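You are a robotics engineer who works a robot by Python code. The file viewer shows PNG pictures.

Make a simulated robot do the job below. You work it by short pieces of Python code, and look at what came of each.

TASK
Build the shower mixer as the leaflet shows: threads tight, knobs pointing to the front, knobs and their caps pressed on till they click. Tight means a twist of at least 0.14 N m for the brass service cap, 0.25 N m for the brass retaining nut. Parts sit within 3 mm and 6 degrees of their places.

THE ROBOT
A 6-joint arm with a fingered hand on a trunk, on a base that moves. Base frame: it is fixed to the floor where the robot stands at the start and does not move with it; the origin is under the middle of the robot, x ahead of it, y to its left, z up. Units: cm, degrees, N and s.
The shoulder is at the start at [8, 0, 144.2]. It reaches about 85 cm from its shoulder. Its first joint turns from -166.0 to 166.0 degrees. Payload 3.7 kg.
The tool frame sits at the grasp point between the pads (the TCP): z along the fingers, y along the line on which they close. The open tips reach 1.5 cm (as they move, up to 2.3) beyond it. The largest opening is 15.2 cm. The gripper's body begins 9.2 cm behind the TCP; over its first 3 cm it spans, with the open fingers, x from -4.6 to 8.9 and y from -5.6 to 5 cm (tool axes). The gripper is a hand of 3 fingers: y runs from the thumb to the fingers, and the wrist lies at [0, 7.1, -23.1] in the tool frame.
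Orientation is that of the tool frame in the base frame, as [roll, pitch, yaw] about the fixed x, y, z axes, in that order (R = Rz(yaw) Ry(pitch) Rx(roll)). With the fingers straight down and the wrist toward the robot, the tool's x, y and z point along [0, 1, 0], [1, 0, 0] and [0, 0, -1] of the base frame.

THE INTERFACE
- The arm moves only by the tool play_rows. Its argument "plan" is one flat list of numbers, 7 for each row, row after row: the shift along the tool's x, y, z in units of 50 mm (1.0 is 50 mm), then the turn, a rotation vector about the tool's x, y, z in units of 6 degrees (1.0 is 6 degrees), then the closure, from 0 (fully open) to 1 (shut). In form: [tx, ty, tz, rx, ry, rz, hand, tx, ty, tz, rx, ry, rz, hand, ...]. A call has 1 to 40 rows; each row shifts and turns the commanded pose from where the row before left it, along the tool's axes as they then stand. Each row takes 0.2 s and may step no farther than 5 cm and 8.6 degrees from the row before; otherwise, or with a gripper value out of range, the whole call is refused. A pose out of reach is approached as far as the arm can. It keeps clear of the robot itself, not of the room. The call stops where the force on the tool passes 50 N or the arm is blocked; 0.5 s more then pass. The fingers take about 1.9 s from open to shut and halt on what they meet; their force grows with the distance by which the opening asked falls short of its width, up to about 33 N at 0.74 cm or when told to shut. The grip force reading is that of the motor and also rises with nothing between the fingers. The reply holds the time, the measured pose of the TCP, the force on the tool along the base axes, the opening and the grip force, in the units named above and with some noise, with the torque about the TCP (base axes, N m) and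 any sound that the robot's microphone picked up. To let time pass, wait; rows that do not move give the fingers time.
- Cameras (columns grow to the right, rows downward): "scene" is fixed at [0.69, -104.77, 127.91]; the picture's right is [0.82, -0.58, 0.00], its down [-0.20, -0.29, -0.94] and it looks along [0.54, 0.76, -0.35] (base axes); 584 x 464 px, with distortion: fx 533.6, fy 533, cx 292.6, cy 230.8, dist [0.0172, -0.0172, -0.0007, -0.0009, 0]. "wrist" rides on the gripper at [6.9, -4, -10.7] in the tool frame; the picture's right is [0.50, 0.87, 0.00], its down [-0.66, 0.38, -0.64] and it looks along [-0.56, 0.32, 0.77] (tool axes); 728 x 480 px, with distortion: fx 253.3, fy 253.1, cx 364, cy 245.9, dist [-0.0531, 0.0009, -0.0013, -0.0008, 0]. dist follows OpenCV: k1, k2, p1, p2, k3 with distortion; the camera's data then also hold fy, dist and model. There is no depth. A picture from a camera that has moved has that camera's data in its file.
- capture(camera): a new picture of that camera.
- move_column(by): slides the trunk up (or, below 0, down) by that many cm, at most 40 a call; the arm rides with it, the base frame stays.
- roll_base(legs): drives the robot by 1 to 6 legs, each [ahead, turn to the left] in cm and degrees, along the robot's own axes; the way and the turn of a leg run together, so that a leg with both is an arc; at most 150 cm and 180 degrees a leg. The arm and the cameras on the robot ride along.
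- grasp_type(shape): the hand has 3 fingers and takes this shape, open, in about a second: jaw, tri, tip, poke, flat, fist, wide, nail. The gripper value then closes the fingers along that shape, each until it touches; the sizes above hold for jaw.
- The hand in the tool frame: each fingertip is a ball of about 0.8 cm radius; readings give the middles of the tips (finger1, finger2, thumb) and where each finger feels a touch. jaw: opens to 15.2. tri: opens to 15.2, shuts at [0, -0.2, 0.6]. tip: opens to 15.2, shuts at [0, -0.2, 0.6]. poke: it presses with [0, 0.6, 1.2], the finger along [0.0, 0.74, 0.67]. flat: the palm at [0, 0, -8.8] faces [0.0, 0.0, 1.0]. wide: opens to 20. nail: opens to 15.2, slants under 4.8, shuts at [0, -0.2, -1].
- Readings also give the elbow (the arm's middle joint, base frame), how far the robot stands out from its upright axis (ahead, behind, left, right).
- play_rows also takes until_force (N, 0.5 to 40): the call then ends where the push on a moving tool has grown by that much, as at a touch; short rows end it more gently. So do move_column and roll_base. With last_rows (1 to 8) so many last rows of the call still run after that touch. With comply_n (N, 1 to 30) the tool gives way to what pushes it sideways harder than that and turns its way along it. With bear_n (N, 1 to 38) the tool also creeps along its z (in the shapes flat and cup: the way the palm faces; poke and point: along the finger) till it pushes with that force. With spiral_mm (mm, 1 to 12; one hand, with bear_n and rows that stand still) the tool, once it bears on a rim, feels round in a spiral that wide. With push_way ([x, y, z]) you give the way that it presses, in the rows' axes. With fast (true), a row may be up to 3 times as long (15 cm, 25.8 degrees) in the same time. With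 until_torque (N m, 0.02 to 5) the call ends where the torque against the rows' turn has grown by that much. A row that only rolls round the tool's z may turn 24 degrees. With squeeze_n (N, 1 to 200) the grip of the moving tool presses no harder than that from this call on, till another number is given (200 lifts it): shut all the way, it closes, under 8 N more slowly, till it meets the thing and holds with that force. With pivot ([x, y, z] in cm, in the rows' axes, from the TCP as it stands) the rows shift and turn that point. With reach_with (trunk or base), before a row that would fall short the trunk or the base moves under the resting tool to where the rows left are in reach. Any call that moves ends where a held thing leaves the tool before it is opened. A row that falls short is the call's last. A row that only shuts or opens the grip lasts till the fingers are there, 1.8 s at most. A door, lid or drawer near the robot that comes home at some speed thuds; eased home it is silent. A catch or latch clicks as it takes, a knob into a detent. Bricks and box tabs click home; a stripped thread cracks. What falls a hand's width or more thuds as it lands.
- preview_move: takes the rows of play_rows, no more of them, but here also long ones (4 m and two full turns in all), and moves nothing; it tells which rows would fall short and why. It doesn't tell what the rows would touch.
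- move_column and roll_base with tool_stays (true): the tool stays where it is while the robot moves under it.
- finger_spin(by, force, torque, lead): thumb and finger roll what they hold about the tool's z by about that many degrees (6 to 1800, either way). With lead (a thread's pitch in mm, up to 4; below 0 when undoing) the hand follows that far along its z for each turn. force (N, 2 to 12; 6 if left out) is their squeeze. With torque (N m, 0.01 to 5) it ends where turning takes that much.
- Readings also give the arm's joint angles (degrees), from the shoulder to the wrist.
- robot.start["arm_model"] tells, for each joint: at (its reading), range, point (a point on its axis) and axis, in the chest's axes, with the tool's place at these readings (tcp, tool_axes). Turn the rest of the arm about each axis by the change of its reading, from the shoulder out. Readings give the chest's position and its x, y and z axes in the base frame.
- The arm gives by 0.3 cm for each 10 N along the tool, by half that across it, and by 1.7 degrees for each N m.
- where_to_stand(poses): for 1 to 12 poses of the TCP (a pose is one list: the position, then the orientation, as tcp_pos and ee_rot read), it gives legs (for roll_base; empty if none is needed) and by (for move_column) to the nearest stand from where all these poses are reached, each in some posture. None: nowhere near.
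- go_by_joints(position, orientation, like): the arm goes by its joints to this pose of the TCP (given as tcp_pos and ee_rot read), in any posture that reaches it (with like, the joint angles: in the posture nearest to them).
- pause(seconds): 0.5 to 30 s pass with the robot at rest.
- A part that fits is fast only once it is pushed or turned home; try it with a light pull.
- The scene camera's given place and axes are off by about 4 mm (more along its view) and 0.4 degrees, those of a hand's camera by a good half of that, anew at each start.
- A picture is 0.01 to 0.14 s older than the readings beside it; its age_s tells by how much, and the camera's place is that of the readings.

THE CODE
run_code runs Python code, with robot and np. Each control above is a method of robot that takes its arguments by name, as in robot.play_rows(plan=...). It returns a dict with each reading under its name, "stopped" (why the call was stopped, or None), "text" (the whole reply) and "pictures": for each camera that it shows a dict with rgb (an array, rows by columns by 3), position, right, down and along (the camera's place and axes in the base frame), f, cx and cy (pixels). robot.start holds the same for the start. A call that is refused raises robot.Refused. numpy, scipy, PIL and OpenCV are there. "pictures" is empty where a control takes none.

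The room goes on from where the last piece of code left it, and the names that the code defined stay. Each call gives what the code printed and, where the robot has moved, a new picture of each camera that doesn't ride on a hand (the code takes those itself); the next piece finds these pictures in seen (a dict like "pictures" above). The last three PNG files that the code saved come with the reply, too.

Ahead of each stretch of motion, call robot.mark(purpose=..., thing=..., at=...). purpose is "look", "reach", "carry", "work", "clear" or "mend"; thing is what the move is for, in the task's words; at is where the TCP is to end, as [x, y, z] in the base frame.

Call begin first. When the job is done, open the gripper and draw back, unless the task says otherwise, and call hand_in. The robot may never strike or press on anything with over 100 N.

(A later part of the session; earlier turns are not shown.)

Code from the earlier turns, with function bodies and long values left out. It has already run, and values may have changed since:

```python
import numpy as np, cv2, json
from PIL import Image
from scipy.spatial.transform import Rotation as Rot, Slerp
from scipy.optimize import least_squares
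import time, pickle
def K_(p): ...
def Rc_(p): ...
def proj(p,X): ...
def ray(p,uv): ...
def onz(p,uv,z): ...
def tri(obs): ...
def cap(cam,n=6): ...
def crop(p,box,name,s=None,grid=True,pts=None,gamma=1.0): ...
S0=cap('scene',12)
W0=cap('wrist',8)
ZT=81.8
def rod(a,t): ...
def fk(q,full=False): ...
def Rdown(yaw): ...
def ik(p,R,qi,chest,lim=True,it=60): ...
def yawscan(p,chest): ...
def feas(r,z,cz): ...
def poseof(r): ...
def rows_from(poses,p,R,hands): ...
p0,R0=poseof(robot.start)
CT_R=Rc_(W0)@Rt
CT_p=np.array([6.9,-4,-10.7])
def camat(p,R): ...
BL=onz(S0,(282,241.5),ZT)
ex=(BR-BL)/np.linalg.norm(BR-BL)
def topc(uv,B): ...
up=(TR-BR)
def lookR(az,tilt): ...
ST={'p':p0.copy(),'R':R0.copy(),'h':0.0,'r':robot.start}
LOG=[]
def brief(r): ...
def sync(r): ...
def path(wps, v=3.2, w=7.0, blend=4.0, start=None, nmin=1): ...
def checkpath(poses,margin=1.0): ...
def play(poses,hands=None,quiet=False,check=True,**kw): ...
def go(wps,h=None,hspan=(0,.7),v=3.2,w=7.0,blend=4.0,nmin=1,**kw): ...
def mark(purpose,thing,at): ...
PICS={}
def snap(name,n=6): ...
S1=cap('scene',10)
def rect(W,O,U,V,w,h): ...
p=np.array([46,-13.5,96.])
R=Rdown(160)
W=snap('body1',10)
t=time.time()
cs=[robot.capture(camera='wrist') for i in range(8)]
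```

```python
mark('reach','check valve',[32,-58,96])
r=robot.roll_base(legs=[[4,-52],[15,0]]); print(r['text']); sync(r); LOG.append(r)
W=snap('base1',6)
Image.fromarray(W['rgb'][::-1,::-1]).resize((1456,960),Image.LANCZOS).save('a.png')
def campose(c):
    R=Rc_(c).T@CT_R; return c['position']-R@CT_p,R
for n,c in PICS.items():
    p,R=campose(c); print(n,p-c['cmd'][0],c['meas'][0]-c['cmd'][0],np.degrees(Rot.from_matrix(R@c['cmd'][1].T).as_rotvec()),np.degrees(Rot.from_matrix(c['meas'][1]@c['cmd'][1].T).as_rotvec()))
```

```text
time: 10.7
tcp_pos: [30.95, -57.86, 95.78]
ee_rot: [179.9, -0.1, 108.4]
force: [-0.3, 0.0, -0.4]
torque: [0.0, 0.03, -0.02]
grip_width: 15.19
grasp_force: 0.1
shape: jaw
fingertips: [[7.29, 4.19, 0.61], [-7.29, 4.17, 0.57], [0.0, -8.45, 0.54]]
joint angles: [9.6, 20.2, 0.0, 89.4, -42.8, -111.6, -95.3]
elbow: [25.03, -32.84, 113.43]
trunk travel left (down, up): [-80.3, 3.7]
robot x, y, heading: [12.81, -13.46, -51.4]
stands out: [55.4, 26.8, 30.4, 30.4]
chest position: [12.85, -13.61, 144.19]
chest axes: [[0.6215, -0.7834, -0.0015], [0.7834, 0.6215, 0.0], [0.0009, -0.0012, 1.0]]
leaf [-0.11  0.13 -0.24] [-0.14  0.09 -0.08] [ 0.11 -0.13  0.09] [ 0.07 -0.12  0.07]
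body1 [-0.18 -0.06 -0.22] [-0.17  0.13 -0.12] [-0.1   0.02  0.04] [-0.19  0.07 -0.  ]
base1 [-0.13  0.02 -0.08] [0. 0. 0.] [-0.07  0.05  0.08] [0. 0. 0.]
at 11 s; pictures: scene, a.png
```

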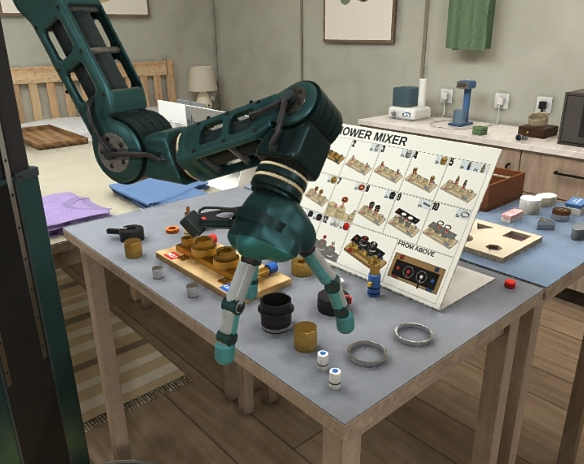

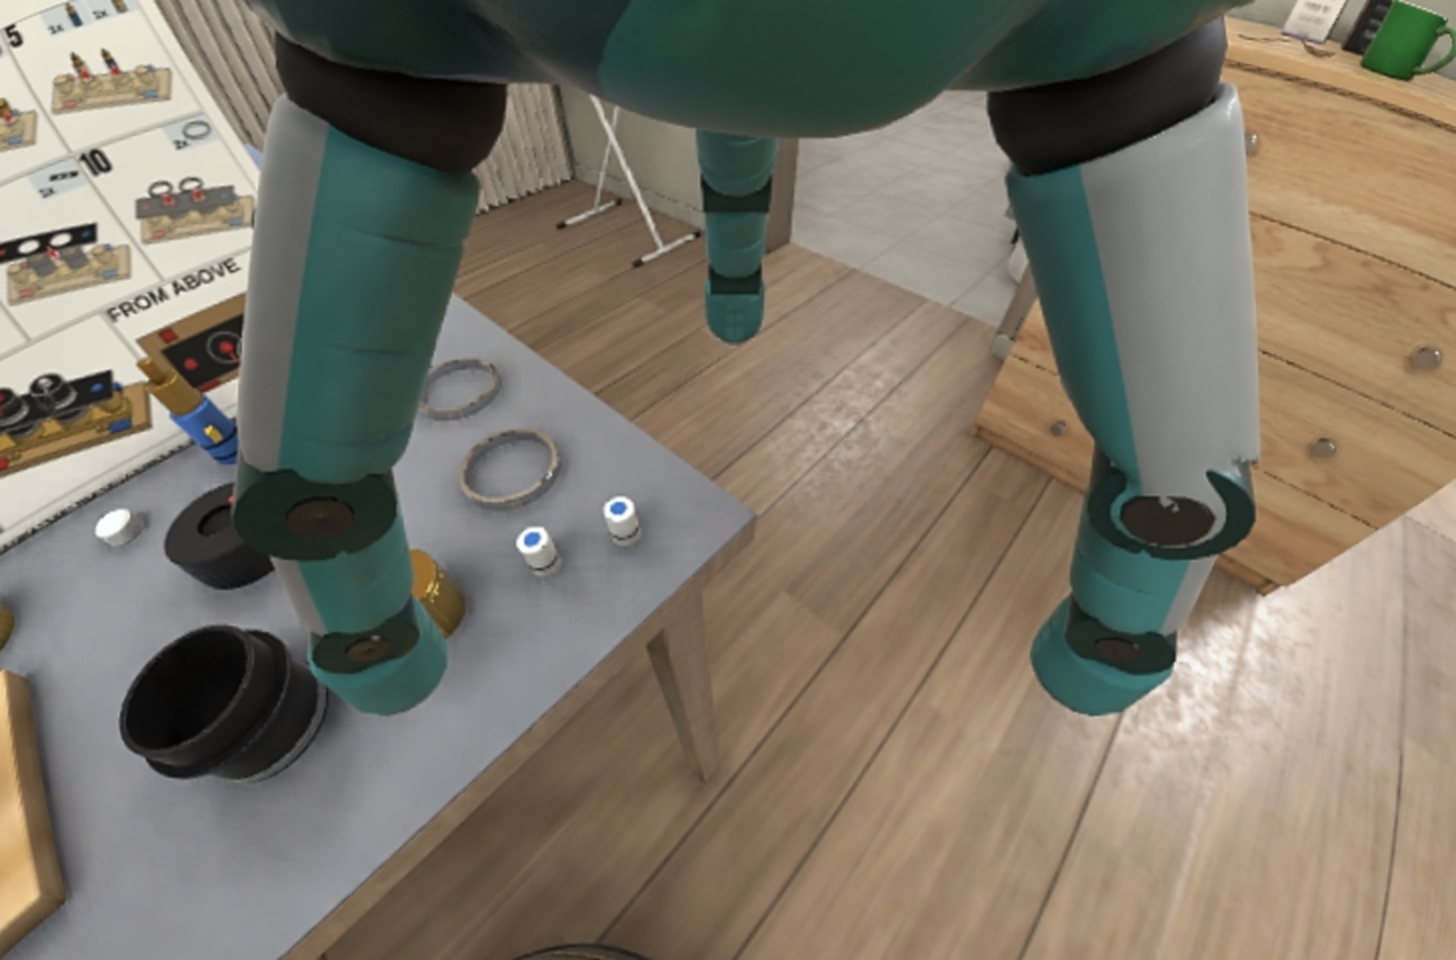

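```python
W0['cmd']=(p0,R0);W0['meas']=(p0,R0);W0['h']=0;PICS['start']=W0
def gray(a): return cv2.cvtColor(a,cv2.COLOR_RGB2GRAY).astype(np.float32)
def ncc_match(cA,cB,X,U,V,half=2.2,search=1.2,res=14,thr=.8):
    # patch round X in plane U,V ; returns pixel in B that matches projection of X in A
    n=int(half*res)*2; m=int((half+search)*res)*2
    for c in (cA,cB):
        cs=np.array([X+a*U*(half+search*.5)+b*V*(half+search*.5) for a in(-1,1) for b in(-1,1)])
        if np.any((cs-c['position'])@c['along']<3): return None
        d=(cs-c['position']); 
        if np.any(d@c['along']/np.linalg.norm(d,axis=1)<.42): return None
        q=proj(c,cs); H,Wd=c['rgb'].shape[:2]
        if q.min()<0 or q[:,0].max()>Wd or q[:,1].max()>H: return None
    A=gray(rect(cA,X-(U+V)*n/2/res,U*n/res,V*n/res,n,n)); B=gray(rect(cB,X-(U+V)*m/2/res,U*m/res,V*m/res,m,m))
    A=cv2.GaussianBlur(A,(0,0),1.5);B=cv2.GaussianBlur(B,(0,0),1.5)
    if A.std()<8: return None
    M=cv2.matchTemplate(B,A,cv2.TM_CCOEFF_NORMED); _,mx,_,(i,j)=cv2.minMaxLoc(M)
    if mx<thr or i in(0,M.shape[1]-1) or j in(0,M.shape[0]-1): return None
    di=.5*(M[j,i-1]-M[j,i+1])/(M[j,i-1]-2*M[j,i]+M[j,i+1]); dj=.5*(M[j-1,i]-M[j+1,i])/(M[j-1,i]-2*M[j,i]+M[j+1,i])
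    Y=X+U*(i+di-(m-n)/2)/res+V*(j+dj-(m-n)/2)/res
    return proj(cB,Y)[0],mx
def blob(c,uv,fn,rad=8):
    im=c['rgb'].astype(float); u,v=int(round(uv[0])),int(round(uv[1]))
    sub=im[v-rad:v+rad+1,u-rad:u+rad+1]; w=fn(sub); lo=np.median(w); w=np.clip((w-lo)/(w.max()-lo)-.25,0,.5)
    yy,xx=np.mgrid[-rad:rad+1,-rad:rad+1]; return np.array([u+(w*xx).sum()/w.sum(),v+(w*yy).sum()/w.sum()])
bluef=lambda s:s[...,2]-s[...,0]
redf=lambda s:s[...,0]-s[...,1]
OBS={}  # name -> {view:uv}
PICS['S']=S0
uL=up/np.linalg.norm(up); uL=uL-ex*(uL@ex); uL/=np.linalg.norm(uL)
LP=[BL+ex*a+uL*b for a in np.arange(3,42,4.3) for b in np.arange(3.5,29,4.3)]
def add_leaf(view):
    k=0
    for i,X in enumerate(LP):
        ref='leaf'
        uv0=proj(PICS['leaf'],X)[0]
        m=ncc_match(PICS['leaf'],PICS[view],X,ex,-uL,thr=.88)
        if m is not None:
            OBS.setdefault('L%d'%i,{'leaf':uv0})[view]=m[0];k+=1
    print(view,k)
for v in ('start','body1','base1','S'): add_leaf(v)
for n,d in {'cv1':{'S':(322,352.5),'start':(475,274),'base1':(727-266,479-269.5)},'cv2':{'S':(334.5,370),'start':(448,289),'base1':(727-309,479-254)}}.items():
    OBS[n]={v:blob(PICS[v],uv,bluef,4 if v!='base1' else 6) for v,uv in d.items()}; print(n,OBS[n],tri([(PICS[v],uv) for v,uv in OBS[n].items()]))
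OBS['pblue']={'S':blob(S0,(275,204.5),bluef,6),'leaf':blob(PICS['leaf'],(727-111,479-335),bluef,11),'body1':blob(PICS['body1'],(727-266,479-134),bluef,9)}
print(tri([(PICS[v],uv) for v,uv in OBS['pblue'].items()]))
```

```text
start 4
body1 3
base1 4
S 11
cv1 {'S': array([322.46, 352.62]), 'start': array([475.08, 275.02]), 'base1': array([461.37, 209.95])} (array([ 41.63, -54.18,  84.68]), [array([-1.4,  1.8]), array([1.1, 0.9]), array([0.4, 1.2])])
cv2 {'S': array([334.69, 370.23]), 'start': array([447.58, 289.36]), 'base1': array([418.38, 225.23])} (array([ 40.28, -58.51,  84.73]), [array([-1.6,  2.1]), array([1.1, 1.1]), array([0.5, 1.1])])
(array([75.91,  9.08, 84.15]), [array([0.1, 0.2]), array([0.4, 0.5]), array([-0.2, -0.3])])
at 11 s; pictures: none, as the robot has not moved
```

```python
def campose_now():
    c=robot.capture(camera='wrist')['pictures']['wrist']; return campose(c)
def resync():
    a,Ra=poseof(ST['r']); b,Rb=campose_now(); ST['p']=(a+b)/2; ST['R']=Rot.from_matrix([Ra,Rb]).mean().as_matrix()
resync()
p=np.array([40.3,-58.5,89.]);R=Rdown(172)
mark('reach','check valve',p)
r=go([(p+[-1.5,0,3.5],Rdown(165)),(p,R)],h=.76)
print(r['fingertips'])
W=snap('cv2h',8)
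def show(W,name='a.png'): Image.fromarray(W['rgb'][::-1,::-1]).resize((1456,960),Image.LANCZOS).save(name)
show(W)
pc,Rc=campose(W);print(pc-p,np.degrees(Rot.from_matrix(Rc@R.T).as_rotvec()))
```

```text
time: 13.3 | tcp_pos: [40.12, -58.41, 89.23] | ee_rot: [179.8, -0.1, 172.0] | force: [0.0, 0.5, 0.7] | torque: [0.03, -0.02, -0.01] | grip_width: 3.44 | grasp_force: 0.0 | joint angles: [2.1, 16.5, 0.0, 80.5, -28.7, -68.8, -131.9] | joints allow a turn about the tool's z of: [130.0, -30.0] | trunk travel left (down, up): [-80.3, 3.7]
  err [-0.18  0.09  0.23] [ 0.21  0.07 -0.  ]
[[1.67, 0.99, 0.37], [-1.66, 0.95, 0.41], [-0.04, -2.36, 0.44]]
[-0.16  0.15  0.  ] [ 0.15 -0.1   0.01]
at 13 s; pictures: scene, a.png
```

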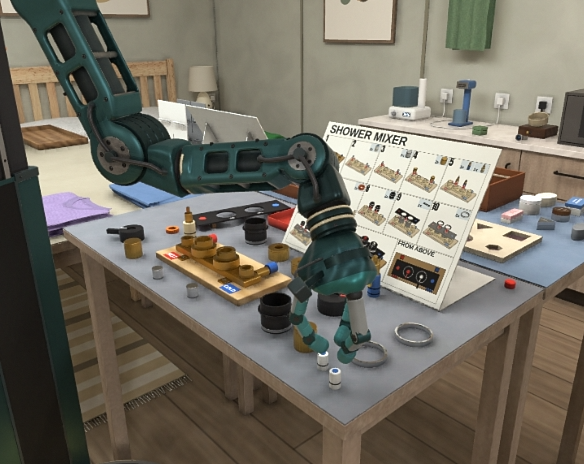

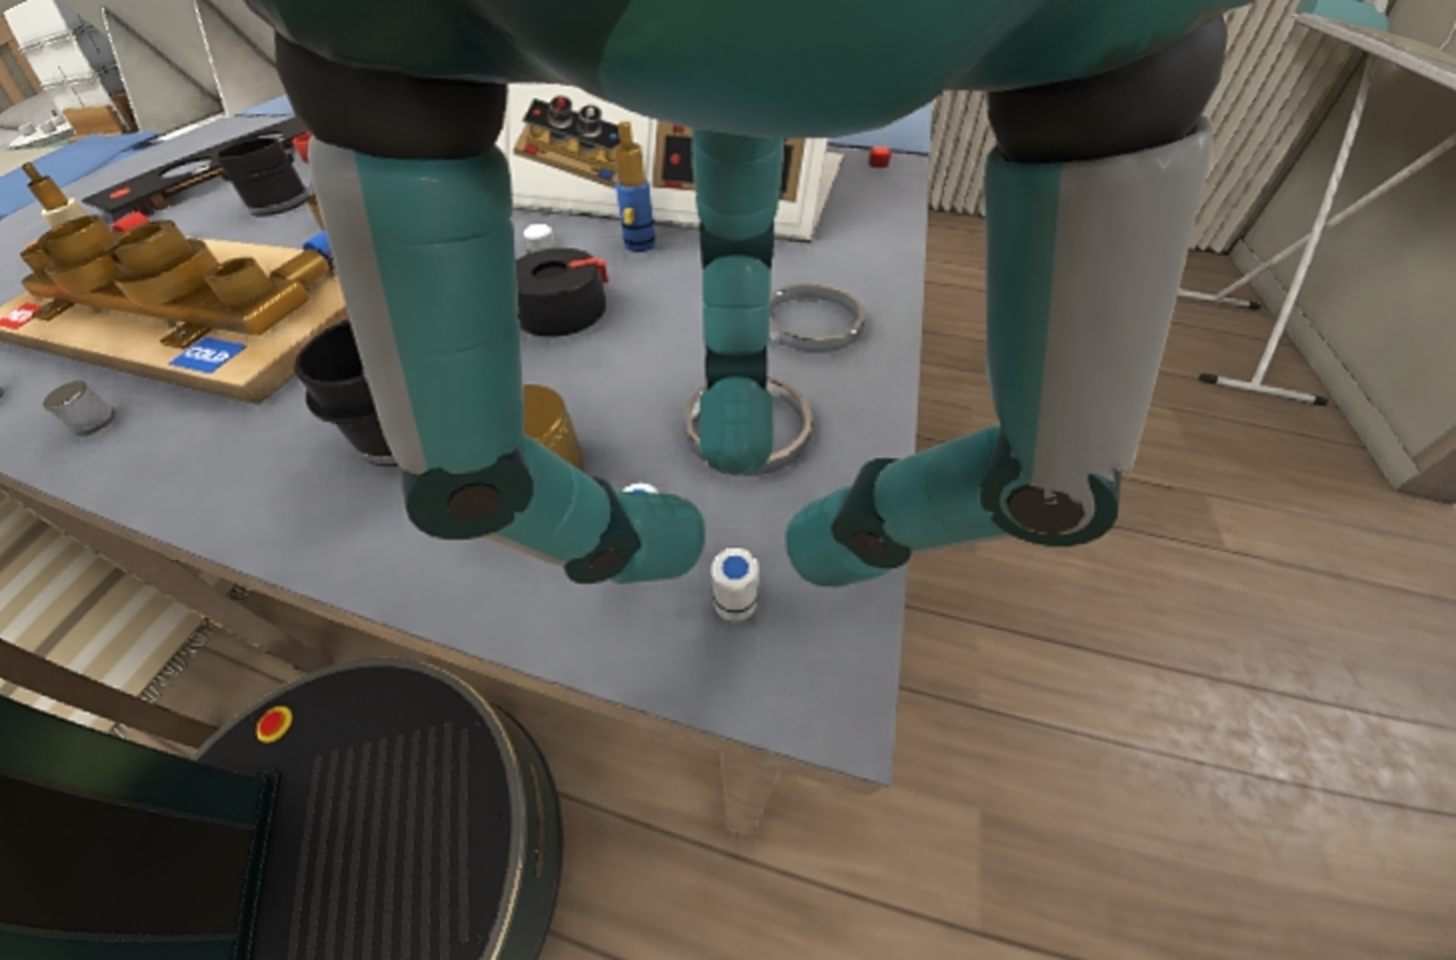

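```python
OBS['cv2']['cv2h']=blob(W,(727-367.5,479-283.5),bluef,9)
print(tri([(PICS[v],uv) for v,uv in OBS['cv2'].items() if v!='S']))
add_leaf('cv2h')
B=PICS['body1']
ZB=83.0
ex_=np.array([1,0,0.]);ey_=np.array([0,1,0.])
def topview(c,cx,cy,z,hw,hh,res=40):
    # picture with +x up, +y left
    return rect(c,np.array([cx+hh,cy+hw,z]),np.array([0,-2*hw,0.]),np.array([-2*hh,0,0.]),int(2*hw*res),int(2*hh*res))
ims=[topview(PICS[v],44,-16,ZB,17,7,40) for v in('body1','cv2h')]
Image.fromarray(np.vstack(ims)).save('a.png')
ims=[topview(PICS[v],44,-16,ZB,17,7,40) for v in('start','S')]
Image.fromarray(np.vstack(ims)).save('b.png')
```

```text
(array([ 40.38, -58.55,  84.49]), [array([1. , 0.2]), array([0.3, 0.7]), array([ 0.1, -3.2])])
cv2h 0
at 13 s; pictures: a.png, b.png
```

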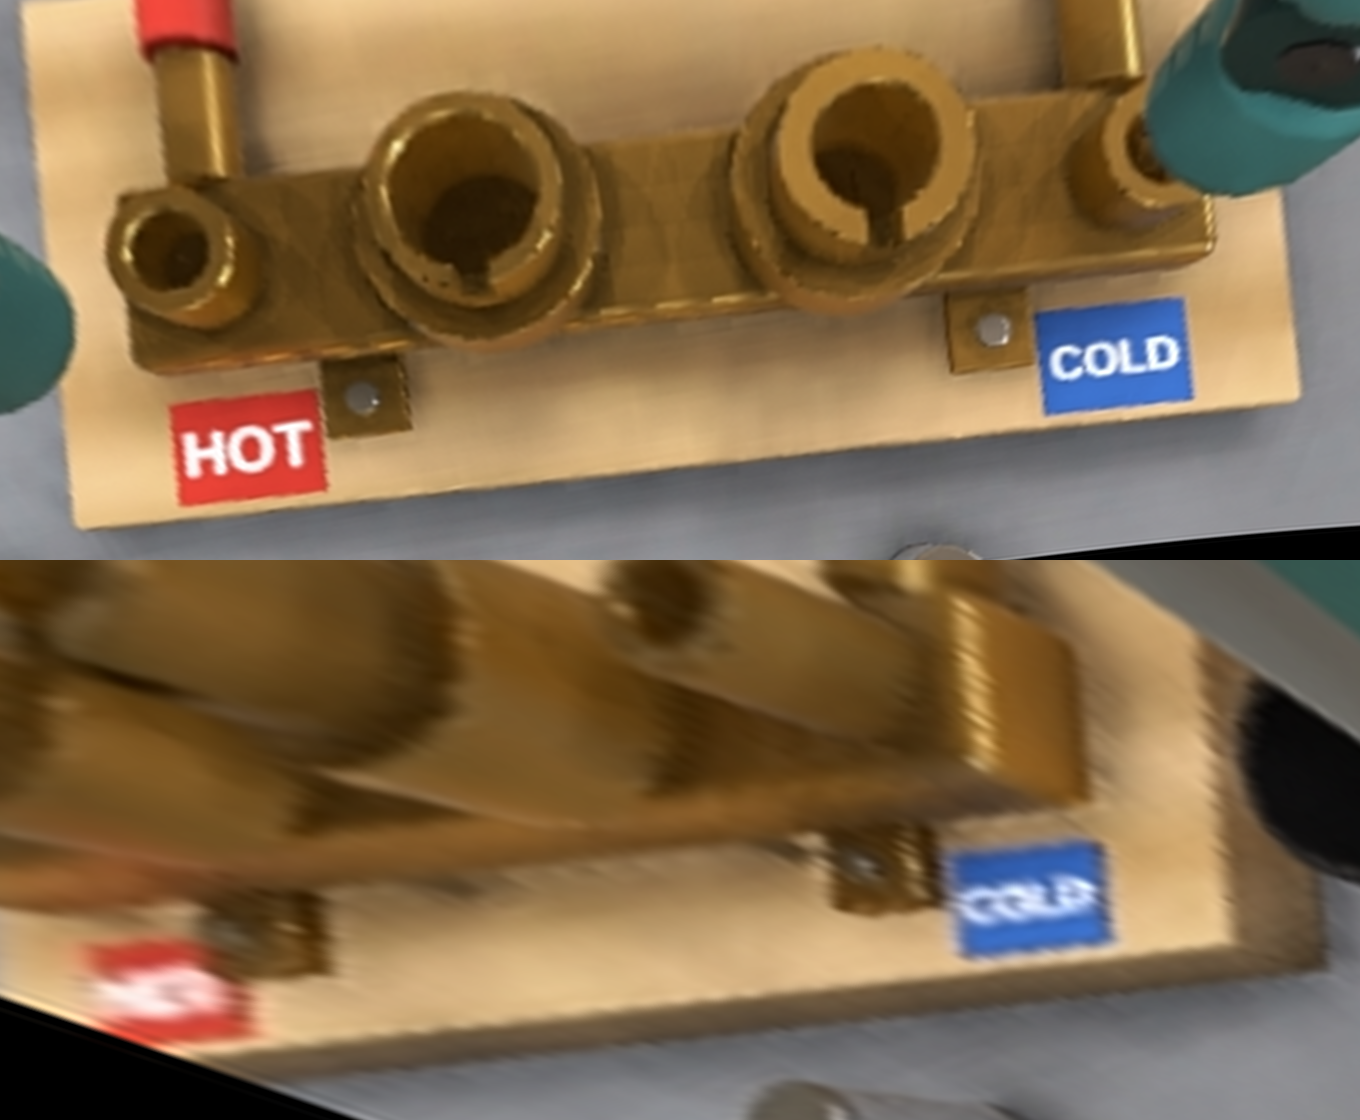

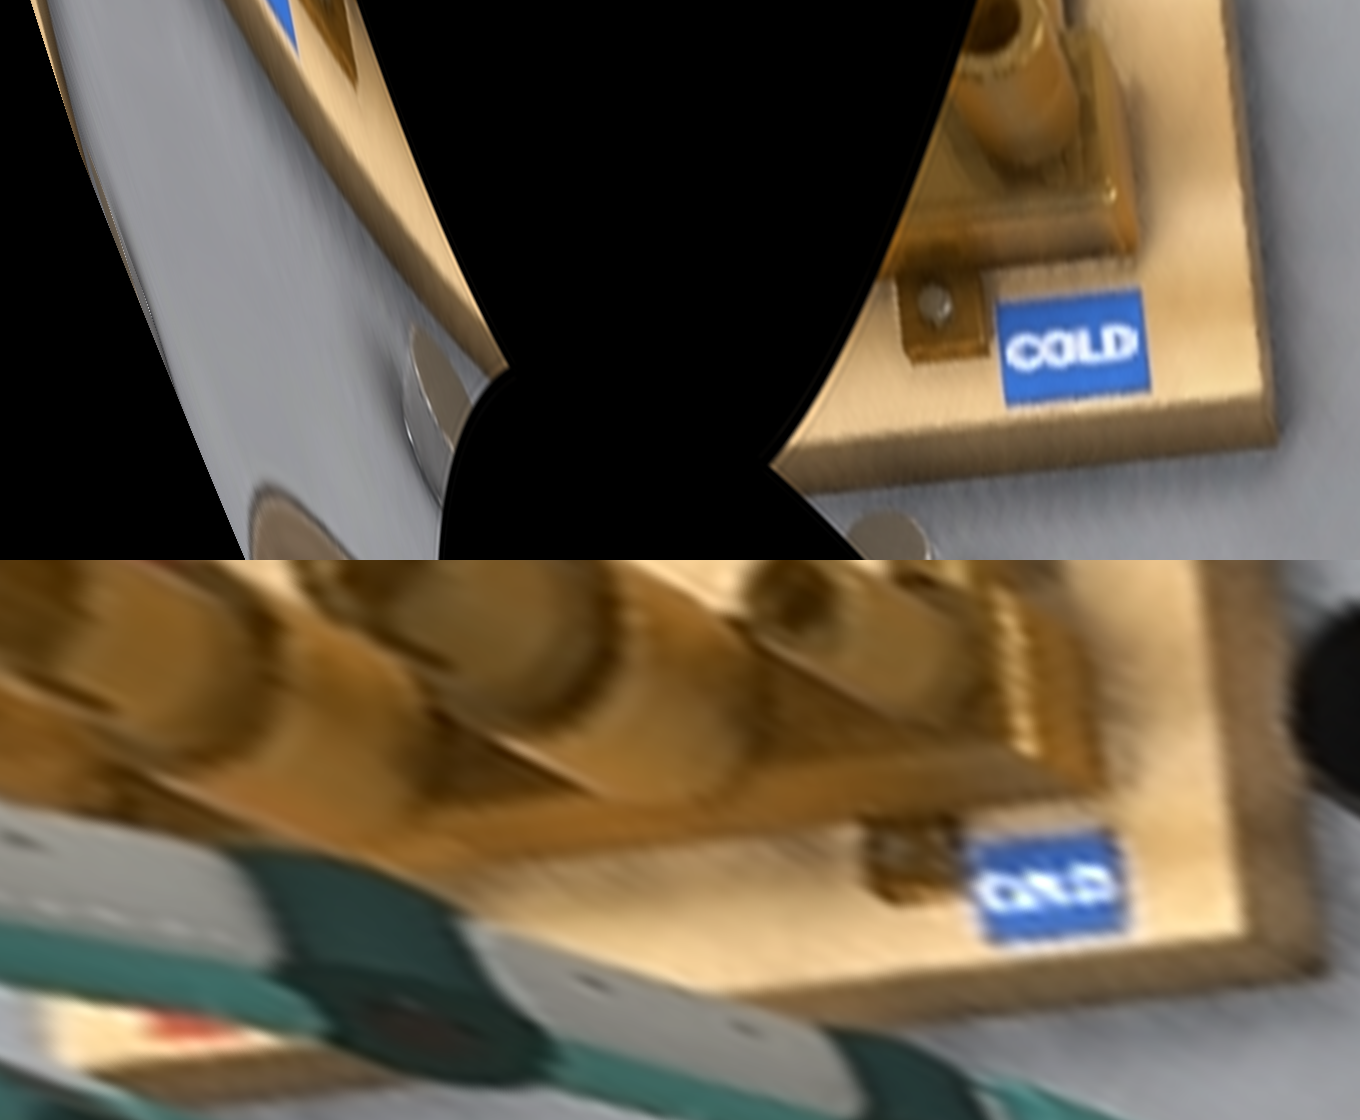

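```python
PICS['S']=S1b=S1
def tv2uv(c,px,py,cx=44,cy=-16,z=ZB,hw=17,hh=7,res=40): return proj(c,[cx+hh-(py+.5)/res,cy+hw-(px+.5)/res,z])[0]
def addtv(name,d): 
    for v,(px,py) in d.items(): OBS.setdefault(name,{})[v]=tv2uv(PICS[v],px,py)
addtv('cold1',{'body1':(1034,312),'cv2h':(947,850-560),'start':(995,303)})
addtv('cold2',{'body1':(1184,297),'cv2h':(1099,839-560),'start':(1141,288)})
addtv('cold3',{'body1':(1195,400),'cv2h':(1113,944-560),'start':(1152,391)})
addtv('cold4',{'body1':(1045,416),'cv2h':(960,959-560),'start':(1005,407)})
addtv('coldc',{'body1':(1114.5,356),'cv2h':(1030,898-560),'start':(1073,347),'S':(1050,887-560)})
addtv('brdFR',{'body1':(1302,400),'cv2h':(1238,945-560),'start':(1266,394),'S':(1247,933-560)})
addtv('hotc',{'body1':(249,447),'cv2h':(167,993-560)})
OBS['hotc']['S']=np.array([171.2,254.7])
OBS['redcap']={'S':blob(S1,(509.5,283),redf,7),'cv2h':blob(W,(727-439.5,479-78),redf,8)}
def cam_corr(c,mount,dv=None,src=.5):
    # pose of the tool: blend of camera reading and TCP reading
    pc,Rc=campose(c); pm,Rm=c['meas']
    p=src*pc+(1-src)*pm; R=Rot.from_matrix([Rc,Rm]).mean([src+1e-9,1-src+1e-9]).as_matrix()
    if dv is not None: p=p+dv[:3]; R=Rot.from_rotvec(np.radians(dv[3:])).as_matrix()@R
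    d=dict(c); M=CT_R@Rot.from_rotvec(np.radians(mount[3:])).as_matrix().T@R.T
    d.update(position=p+R@(CT_p+mount[:3]),right=M[0],down=M[1],along=M[2],tool=(p,R)); return d
def scene_corr(c,m):
    d=dict(c); M=Rc_(c)@Rot.from_rotvec(np.radians(m[3:])).as_matrix().T
    d.update(position=c['position']+m[:3],right=M[0],down=M[1],along=M[2]); return d
def BA(src=.5,sp=.07,sr=.07,verbose=True):
    names=[n for n in OBS if len(OBS[n])>=2]; views=sorted({v for n in names for v in OBS[n]}-{'S'})
    X0=np.array([tri([(PICS[v],uv) for v,uv in OBS[n].items()])[0] for n in names])
    idx={v:[(i,OBS[n][v]) for i,n in enumerate(names) if v in OBS[n]] for v in views+['S']}
    idx={v:(np.array([a for a,b in l]),np.array([b for a,b in l])) for v,l in idx.items()}
    nv=len(views)
    def cams(x):
        C={v:cam_corr(PICS[v],x[:6],x[12+6*i:18+6*i],src) for i,v in enumerate(views)}; C['S']=scene_corr(PICS['S'],x[6:12]); return C
    def f(x):
        C=cams(x);X=x[12+6*nv:].reshape(-1,3);res=[]
        for v,(ii,uv) in idx.items():
            e=(proj(C[v],X[ii])-uv).ravel()/.35; res.append(e/(1+(e/3)**2)**.25)
        res+=[x[:3]/.2,x[3:6]/.25,x[6:9]/.5,x[9:12]/.4,(x[12:12+6*nv].reshape(-1,6)/([sp]*3+[sr]*3)).ravel()]
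        return np.concatenate(res)
    s=least_squares(f,np.r_[np.zeros(12+6*nv),X0.ravel()],x_scale=.1)
    x=s.x; cov=np.linalg.inv(s.jac.T@s.jac); sd=np.sqrt(np.diag(cov))
    XX=dict(zip(names,x[12+6*nv:].reshape(-1,3)))
    if verbose:
        print('cost',round(s.cost,1),'n',len(s.fun)-len(x),'mount',x[:6],'sd',sd[:6],'scene',x[6:12])
        for i,v in enumerate(views): print('  ',v,x[12+6*i:18+6*i],'rms',np.sqrt(np.mean((proj(cams(x)[v],x[12+6*nv:].reshape(-1,3)[idx[v][0]])-idx[v][1])**2)).round(2),len(idx[v][0]))
    return x[:6],x[6:12],cams(x),XX
for src in (0,1,.5):
    MOUNT,SM,CAM,XX=BA(src)
for n in XX:
    if n[0]!='L': print(n,XX[n])
```

```text
cost 15.9 n 61 mount [-0.03  0.21  0.32 -0.12  0.09 -0.18] sd [0.07 0.07 0.13 0.08 0.11 0.08] scene [-0.41 -0.27  0.48  0.15  0.51 -0.24]
   base1 [ 0.   -0.    0.01 -0.01  0.    0.02] rms 0.09 6
   body1 [-0.02 -0.07  0.01  0.05  0.03 -0.  ] rms 0.12 11
   cv2h [-0.02  0.02 -0.06 -0.03 -0.04 -0.03] rms 0.18 9
   leaf [ 0.03  0.06  0.02 -0.03 -0.01  0.04] rms 0.08 21
   start [ 0.01 -0.    0.01  0.01 -0.01 -0.03] rms 0.14 12
cost 11.9 n 61 mount [ 0.04  0.32  0.21 -0.13  0.11 -0.19] sd [0.07 0.07 0.13 0.08 0.11 0.08] scene [-0.38 -0.03  0.25  0.15  0.4  -0.19]
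   base1 [-0.    0.01 -0.01 -0.    0.01  0.01] rms 0.07 6
   body1 [-0.04  0.   -0.03  0.04  0.04  0.01] rms 0.1 11
   cv2h [-0.   -0.   -0.02 -0.01 -0.03 -0.03] rms 0.16 9
   leaf [ 0.02  0.    0.04 -0.03 -0.02  0.01] rms 0.07 21
   start [ 0.03 -0.01  0.02  0.01 -0.01 -0.02] rms 0.12 12
cost 13.1 n 61 mount [ 0.01  0.26  0.26 -0.13  0.1  -0.19] sd [0.07 0.07 0.13 0.08 0.11 0.08] scene [-0.4  -0.15  0.36  0.15  0.46 -0.21]
   base1 [ 0.    0.   -0.   -0.01  0.01  0.02] rms 0.08 6
   body1 [-0.03 -0.03 -0.01  0.04  0.03  0.  ] rms 0.11 11
   cv2h [-0.01  0.01 -0.04 -0.02 -0.03 -0.03] rms 0.17 9
   leaf [ 0.03  0.03  0.03 -0.03 -0.01  0.02] rms 0.07 21
   start [ 0.02 -0.01  0.01  0.01 -0.01 -0.02] rms 0.13 12
cv1 [ 41.67 -53.94  84.68]
cv2 [ 40.38 -58.24  84.68]
pblue [76.24  9.81 83.79]
cold1 [ 43.08 -24.12  83.6 ]
cold2 [ 43.42 -27.71  83.62]
cold3 [ 40.93 -27.98  83.6 ]
cold4 [ 40.54 -24.38  83.61]
coldc [ 42.   -26.05  83.61]
brdFR [ 40.98 -30.7   83.43]
hotc [39.73 -5.19 83.62]
redcap [ 86.3  -54.73  83.16]
at 13 s; pictures: none, as the robot has not moved
```

```python
MOUNT,SM,CAM,XX=BA(.7,verbose=False)
def camfrom(c,p,R):
    d=dict(c); M=CT_R@Rot.from_rotvec(np.radians(MOUNT[3:])).as_matrix().T@R.T
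    d.update(position=p+R@(CT_p+MOUNT[:3]),right=M[0],down=M[1],along=M[2],tool=(p.copy(),R.copy())); return d
def estimate(c,wc=.3):
    pc,Rc=campose(c); pm,Rm=c['meas']; pk,Rk=c['cmd']; w=np.array([.65*(1-wc),.35*(1-wc),wc+1e-9])
    return w[0]*pc+w[1]*pm+w[2]*pk,Rot.from_matrix([Rc,Rm,Rk]).mean(w).as_matrix()
VIEW={}
def look(name,n=6,wc=.3,upd=True):
    c=snap(name,n); p,R=estimate(c,wc)
    print('look',name,'cam-cmd',campose(c)[0]-c['cmd'][0],'tcp-cmd',c['meas'][0]-c['cmd'][0],'rot',np.degrees(Rot.from_matrix(R@c['cmd'][1].T).as_rotvec()))
    if upd: ST['p'],ST['R']=p,R
    VIEW[name]=camfrom(c,p,R); return VIEW[name]
def circ3(T):
    T=np.array(T)[:,:2]; A=2*(T[1:]-T[0]); b=(T[1:]**2).sum(1)-(T[0]**2).sum(); c=np.linalg.solve(A,b); return c,np.linalg.norm(T[0]-c)
def tips(r=None):
    r=r or ST['r']; c,rad=circ3(r['fingertips']); print('tips',r['fingertips'],'centre',c,'dia',round(2*(rad-.8),2)); return c
p,R=estimate(W,.3); ST['p'],ST['R']=p,R; V=camfrom(W,p,R); VIEW['cv2h']=V
X=onz(V,OBS['cv2']['cv2h'],84.68);print(X,p)
g=np.array([X[0],X[1],84.6])
mark('reach','check valve',g)
r=go([(g,Rdown(172))],v=1.6);tips()
V=look('cv2g');crop(V,(260,140,460,320),'a.png')
```

```text
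[ 40.44 -58.26  84.68] [ 40.18 -58.41  89.06]
time: 14.6 | tcp_pos: [40.53, -58.23, 84.68] | ee_rot: [179.8, 0.0, 171.9] | force: [0.0, -0.7, -0.1] | torque: [0.0, -0.04, 0.03] | grip_width: 3.68 | grasp_force: 0.1 | joint angles: [1.6, 17.5, 0.0, 69.2, -31.4, -60.2, -125.6] | joints allow a turn about the tool's z of: [80.0, -30.0] | trunk travel left (down, up): [-80.3, 3.7]
  err [0.09 0.03 0.08] [ 0.2  -0.03 -0.1 ]
tips [[2.35, 1.24, 0.65], [-2.33, 1.27, 0.62], [0.04, -2.64, 0.61]] centre [0.   0.01] dia 3.7
look cv2g cam-cmd [ 0.11 -0.09 -0.13] tcp-cmd [0.09 0.03 0.08] rot [ 0.1  -0.09 -0.08]
at 15 s; pictures: scene, a.png
```

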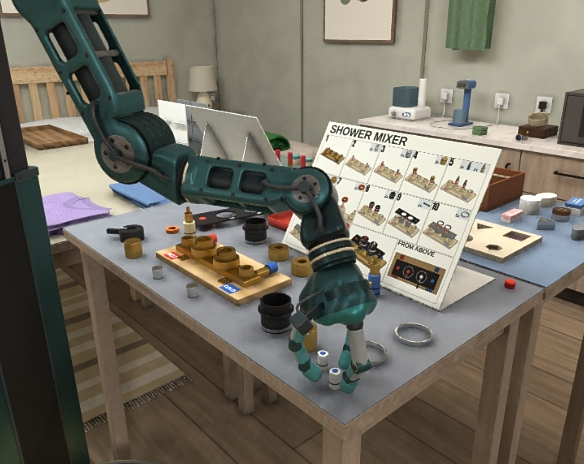

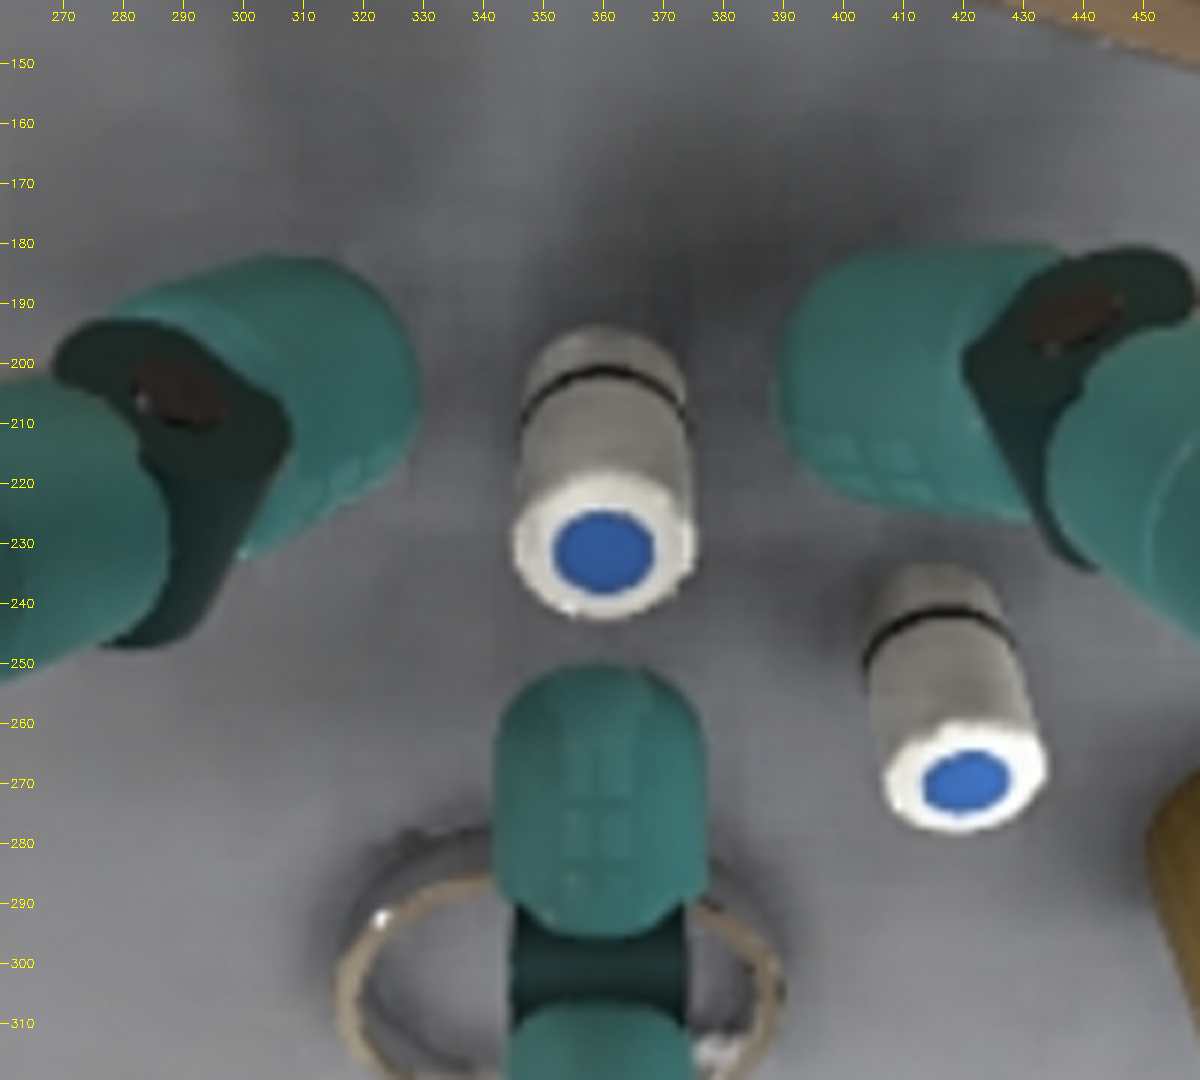

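```python
def hand(h,n=1,**kw): return play([(ST['p'],ST['R'])]*n,[h]*n,check=False,**kw)
OBS['cv2']['cv2g']=blob(V,(360,231.5),bluef,12); OBS['cv1']['cv2g']=blob(V,(420.5,269.7),bluef,11)
print(onz(V,OBS['cv2']['cv2g'],84.68),V['tool'][0])
mark('reach','check valve',ST['p'])
r=hand(1,squeeze_n=10);print(r['text']);tips()
V=look('cv2c');crop(V,(260,140,460,320),'a.png')
u=blob(V,(360,231.5),bluef,12);print(u,onz(V,u,84.68)-V['tool'][0])
```

```text
[ 40.35 -58.25  84.68] [ 40.51 -58.29  84.56]
time: 16.3 | tcp_pos: [40.51, -58.22, 84.66] | ee_rot: [179.8, 0.0, 171.9] | force: [-0.4, 0.4, -0.4] | mean force: [0.08, 0.11, 0.24] | torque: [-0.03, -0.03, 0.03] | grip_width: 1.26 | grasp_force: 9.9 | touch: [[0.55, 0.45, 0.65], [-0.62, 0.32, 0.61], [0.05, -0.79, 0.56]] | joint angles: [1.6, 17.4, 0.0, 69.3, -31.4, -60.2, -125.6] | joints allow a turn about the tool's z of: [80.0, -30.0] | trunk travel left (down, up): [-80.3, 3.7]
  err [0.   0.07 0.1 ] [ 0.09  0.07 -0.02]
time: 16.3
tcp_pos: [40.51, -58.22, 84.66]
ee_rot: [179.8, 0.0, 171.9]
force: [-0.4, 0.4, -0.4]
mean force: [0.08, 0.11, 0.24]
torque: [-0.03, -0.03, 0.03]
grip_width: 1.26
grasp_force: 9.9
shape: jaw
fingertips: [[1.09, 0.67, 0.6], [-1.12, 0.63, 0.62], [0.03, -1.39, 0.51]]
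touch: [[0.55, 0.45, 0.65], [-0.62, 0.32, 0.61], [0.05, -0.79, 0.56]]
joint angles: [1.6, 17.4, 0.0, 69.3, -31.4, -60.2, -125.6]
elbow: [25.68, -30.53, 112.92]
joints allow a turn about the tool's z of: [80.0, -30.0]
trunk travel left (down, up): [-80.3, 3.7]
robot x, y, heading: [12.81, -13.46, -51.4]
stands out: [57.7, 26.8, 30.4, 30.4]
chest position: [12.65, -13.34, 144.2]
chest axes: [[0.6215, -0.7835, -0.0002], [0.7835, 0.6215, 0.0], [0.0001, -0.0002, 1.0]]
tips [[1.09, 0.67, 0.6], [-1.12, 0.63, 0.62], [0.03, -1.39, 0.51]] centre [-0.   -0.07] dia 1.04
look cv2c cam-cmd [ 0.02 -0.04 -0.1 ] tcp-cmd [0.   0.07 0.1 ] rot [ 0.03 -0.01 -0.02]
[358.47 234.13] [0.   0.01 0.14]
at 16 s; pictures: scene, a.png
```

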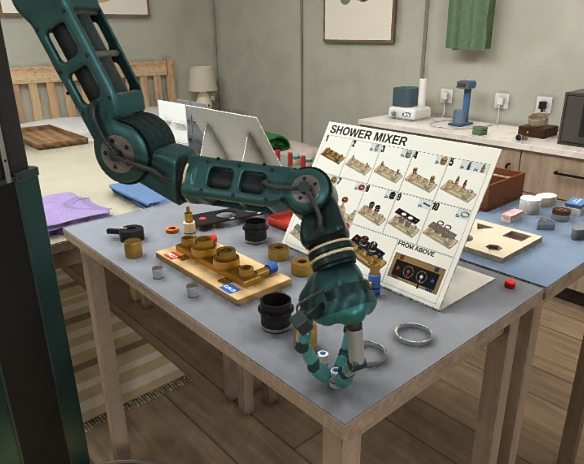

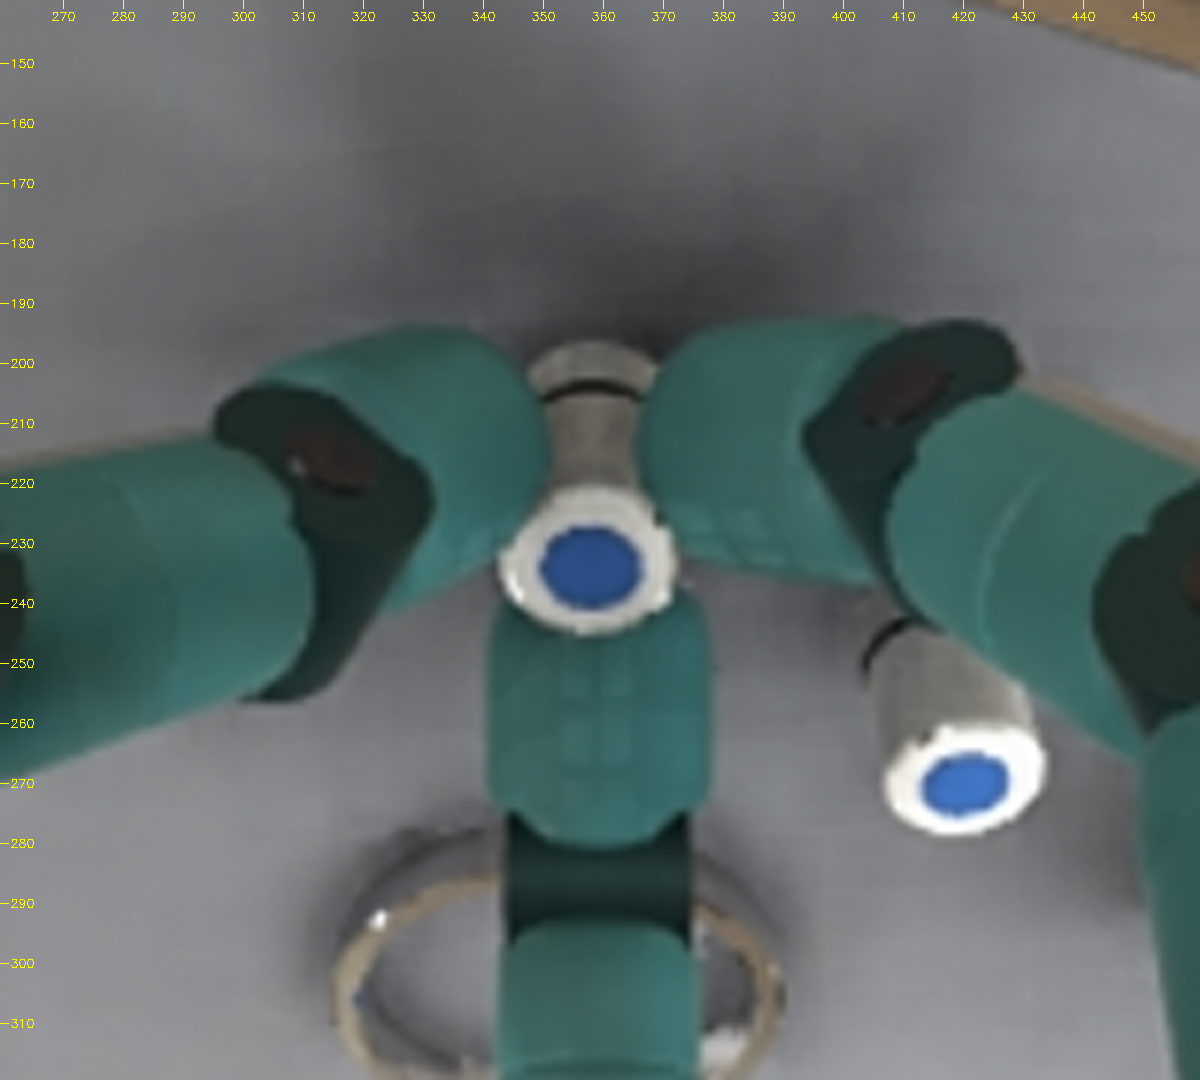

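```python
MOUNT,SM,CAM,XX=BA(.7,verbose=False)
def tvs(views,cx,cy,z,hw=2.5,res=70,circles=(),name='a.png',gamma=.8,cols=4):
    ims=[]
    for v in views:
        c=v if isinstance(v,dict) else (CAM[v] if v in CAM else VIEW[v])
        im=topview(c,cx,cy,z,hw,hw,res); im=np.ascontiguousarray((255*(im/255.)**gamma).astype(np.uint8)); n=im.shape[0]
        for (x,y,rr) in circles:
            for a in np.arange(0,360,12):
                px=(cy+hw-(y+rr*np.sin(np.radians(a))))*res-.5; py=(cx+hw-(x+rr*np.cos(np.radians(a))))*res-.5
                cv2.circle(im,(int(round(px)),int(round(py))),1,(0,255,0),-1)
        cv2.drawMarker(im,(n//2,n//2),(255,0,255),cv2.MARKER_CROSS,8,1)
        ims.append(im)
    while len(ims)%cols and len(ims)>cols: ims.append(ims[0]*0)
    out=np.vstack([np.hstack(ims[i:i+cols]) for i in range(0,len(ims),cols)])
    if name: Image.fromarray(out).save(name)
    return out
vs=['body1','cv2h','start','S']
o=[tvs(vs,45.9,-25.1,86.6,name=None),tvs(vs,45.2,-18.6,88,name=None),tvs(vs,44.4,-10.7,88,name=None),tvs(vs,43.7,-4.6,86.6,name=None)]
Image.fromarray(np.vstack(o)).save('a.png')
```

```text
at 16 s; pictures: a.png
```

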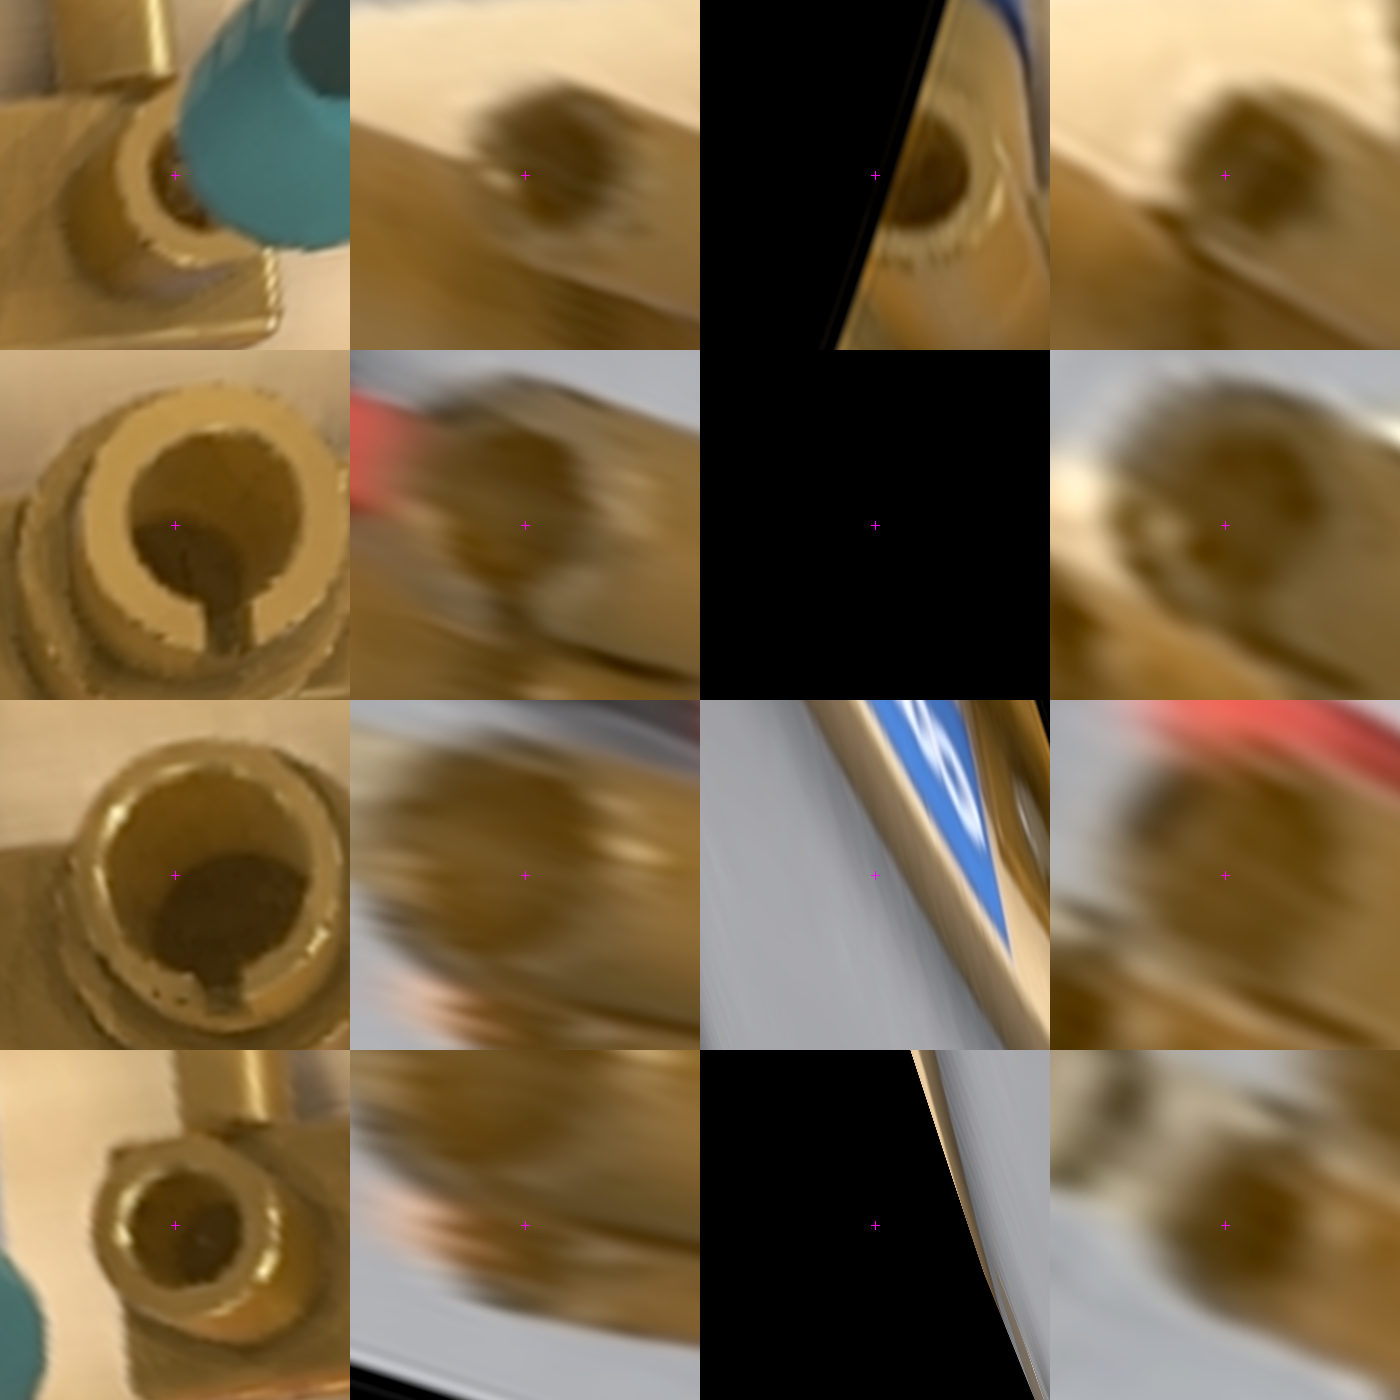

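```python
PC=np.array([46.0,-25.63,86.6]);PH=np.array([43.66,-4.76,86.6]);BC=np.array([45.3,-19.15,88.15]);BH=np.array([44.4,-11.2,88.15])
def carry(dst,yaw,zc,h=None,v=3.2,**kw):
    a=ST['p']; dst=np.array(dst,float); R=Rdown(yaw) if np.isscalar(yaw) else yaw
    d=np.linalg.norm((dst-a)[:2]); 
    wps=[]
    if zc>a[2]+.2: wps.append((np.array([a[0],a[1],zc]),ST['R']))
    if zc>dst[2]+.2: wps.append((np.array([dst[0],dst[1],zc]),R))
    wps.append((dst,R))
    return go(wps,h=h,v=v,**kw)
p=PC+[0,0,3.9]
mark('carry','check valve',p)
r=carry(p,215,93)
V=look('cvC');show(V,'b.png');crop(V,(290,140,430,270),'a.png',gamma=.8)
tvs([V],*PC,circles=[(PC[0],PC[1],.82),(PC[0],PC[1],1.33)],name='c.png',res=140);
```

```text
time: 19.8 | tcp_pos: [45.9, -25.54, 90.44] | ee_rot: [180.0, -0.1, -144.9] | force: [0.5, 0.5, -0.1] | torque: [-0.02, 0.02, 0.0] | grip_width: 1.25 | grasp_force: 9.8 | touch: [[0.62, 0.36, 0.65], [-0.66, 0.39, 0.58], [-0.01, -0.87, 0.58]] | joint angles: [-51.5, -9.1, 0.0, 114.5, -32.3, -81.3, -127.2] | joints allow a turn about the tool's z of: [50.0, -30.0] | trunk travel left (down, up): [-80.3, 3.7]
  err [-0.1   0.09 -0.06] [-0.06  0.08  0.1 ]
look cvC cam-cmd [-0.1   0.1  -0.07] tcp-cmd [-0.1   0.09 -0.06] rot [-0.03  0.08  0.02]
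at 20 s; pictures: scene, b.png, a.png, c.png
```

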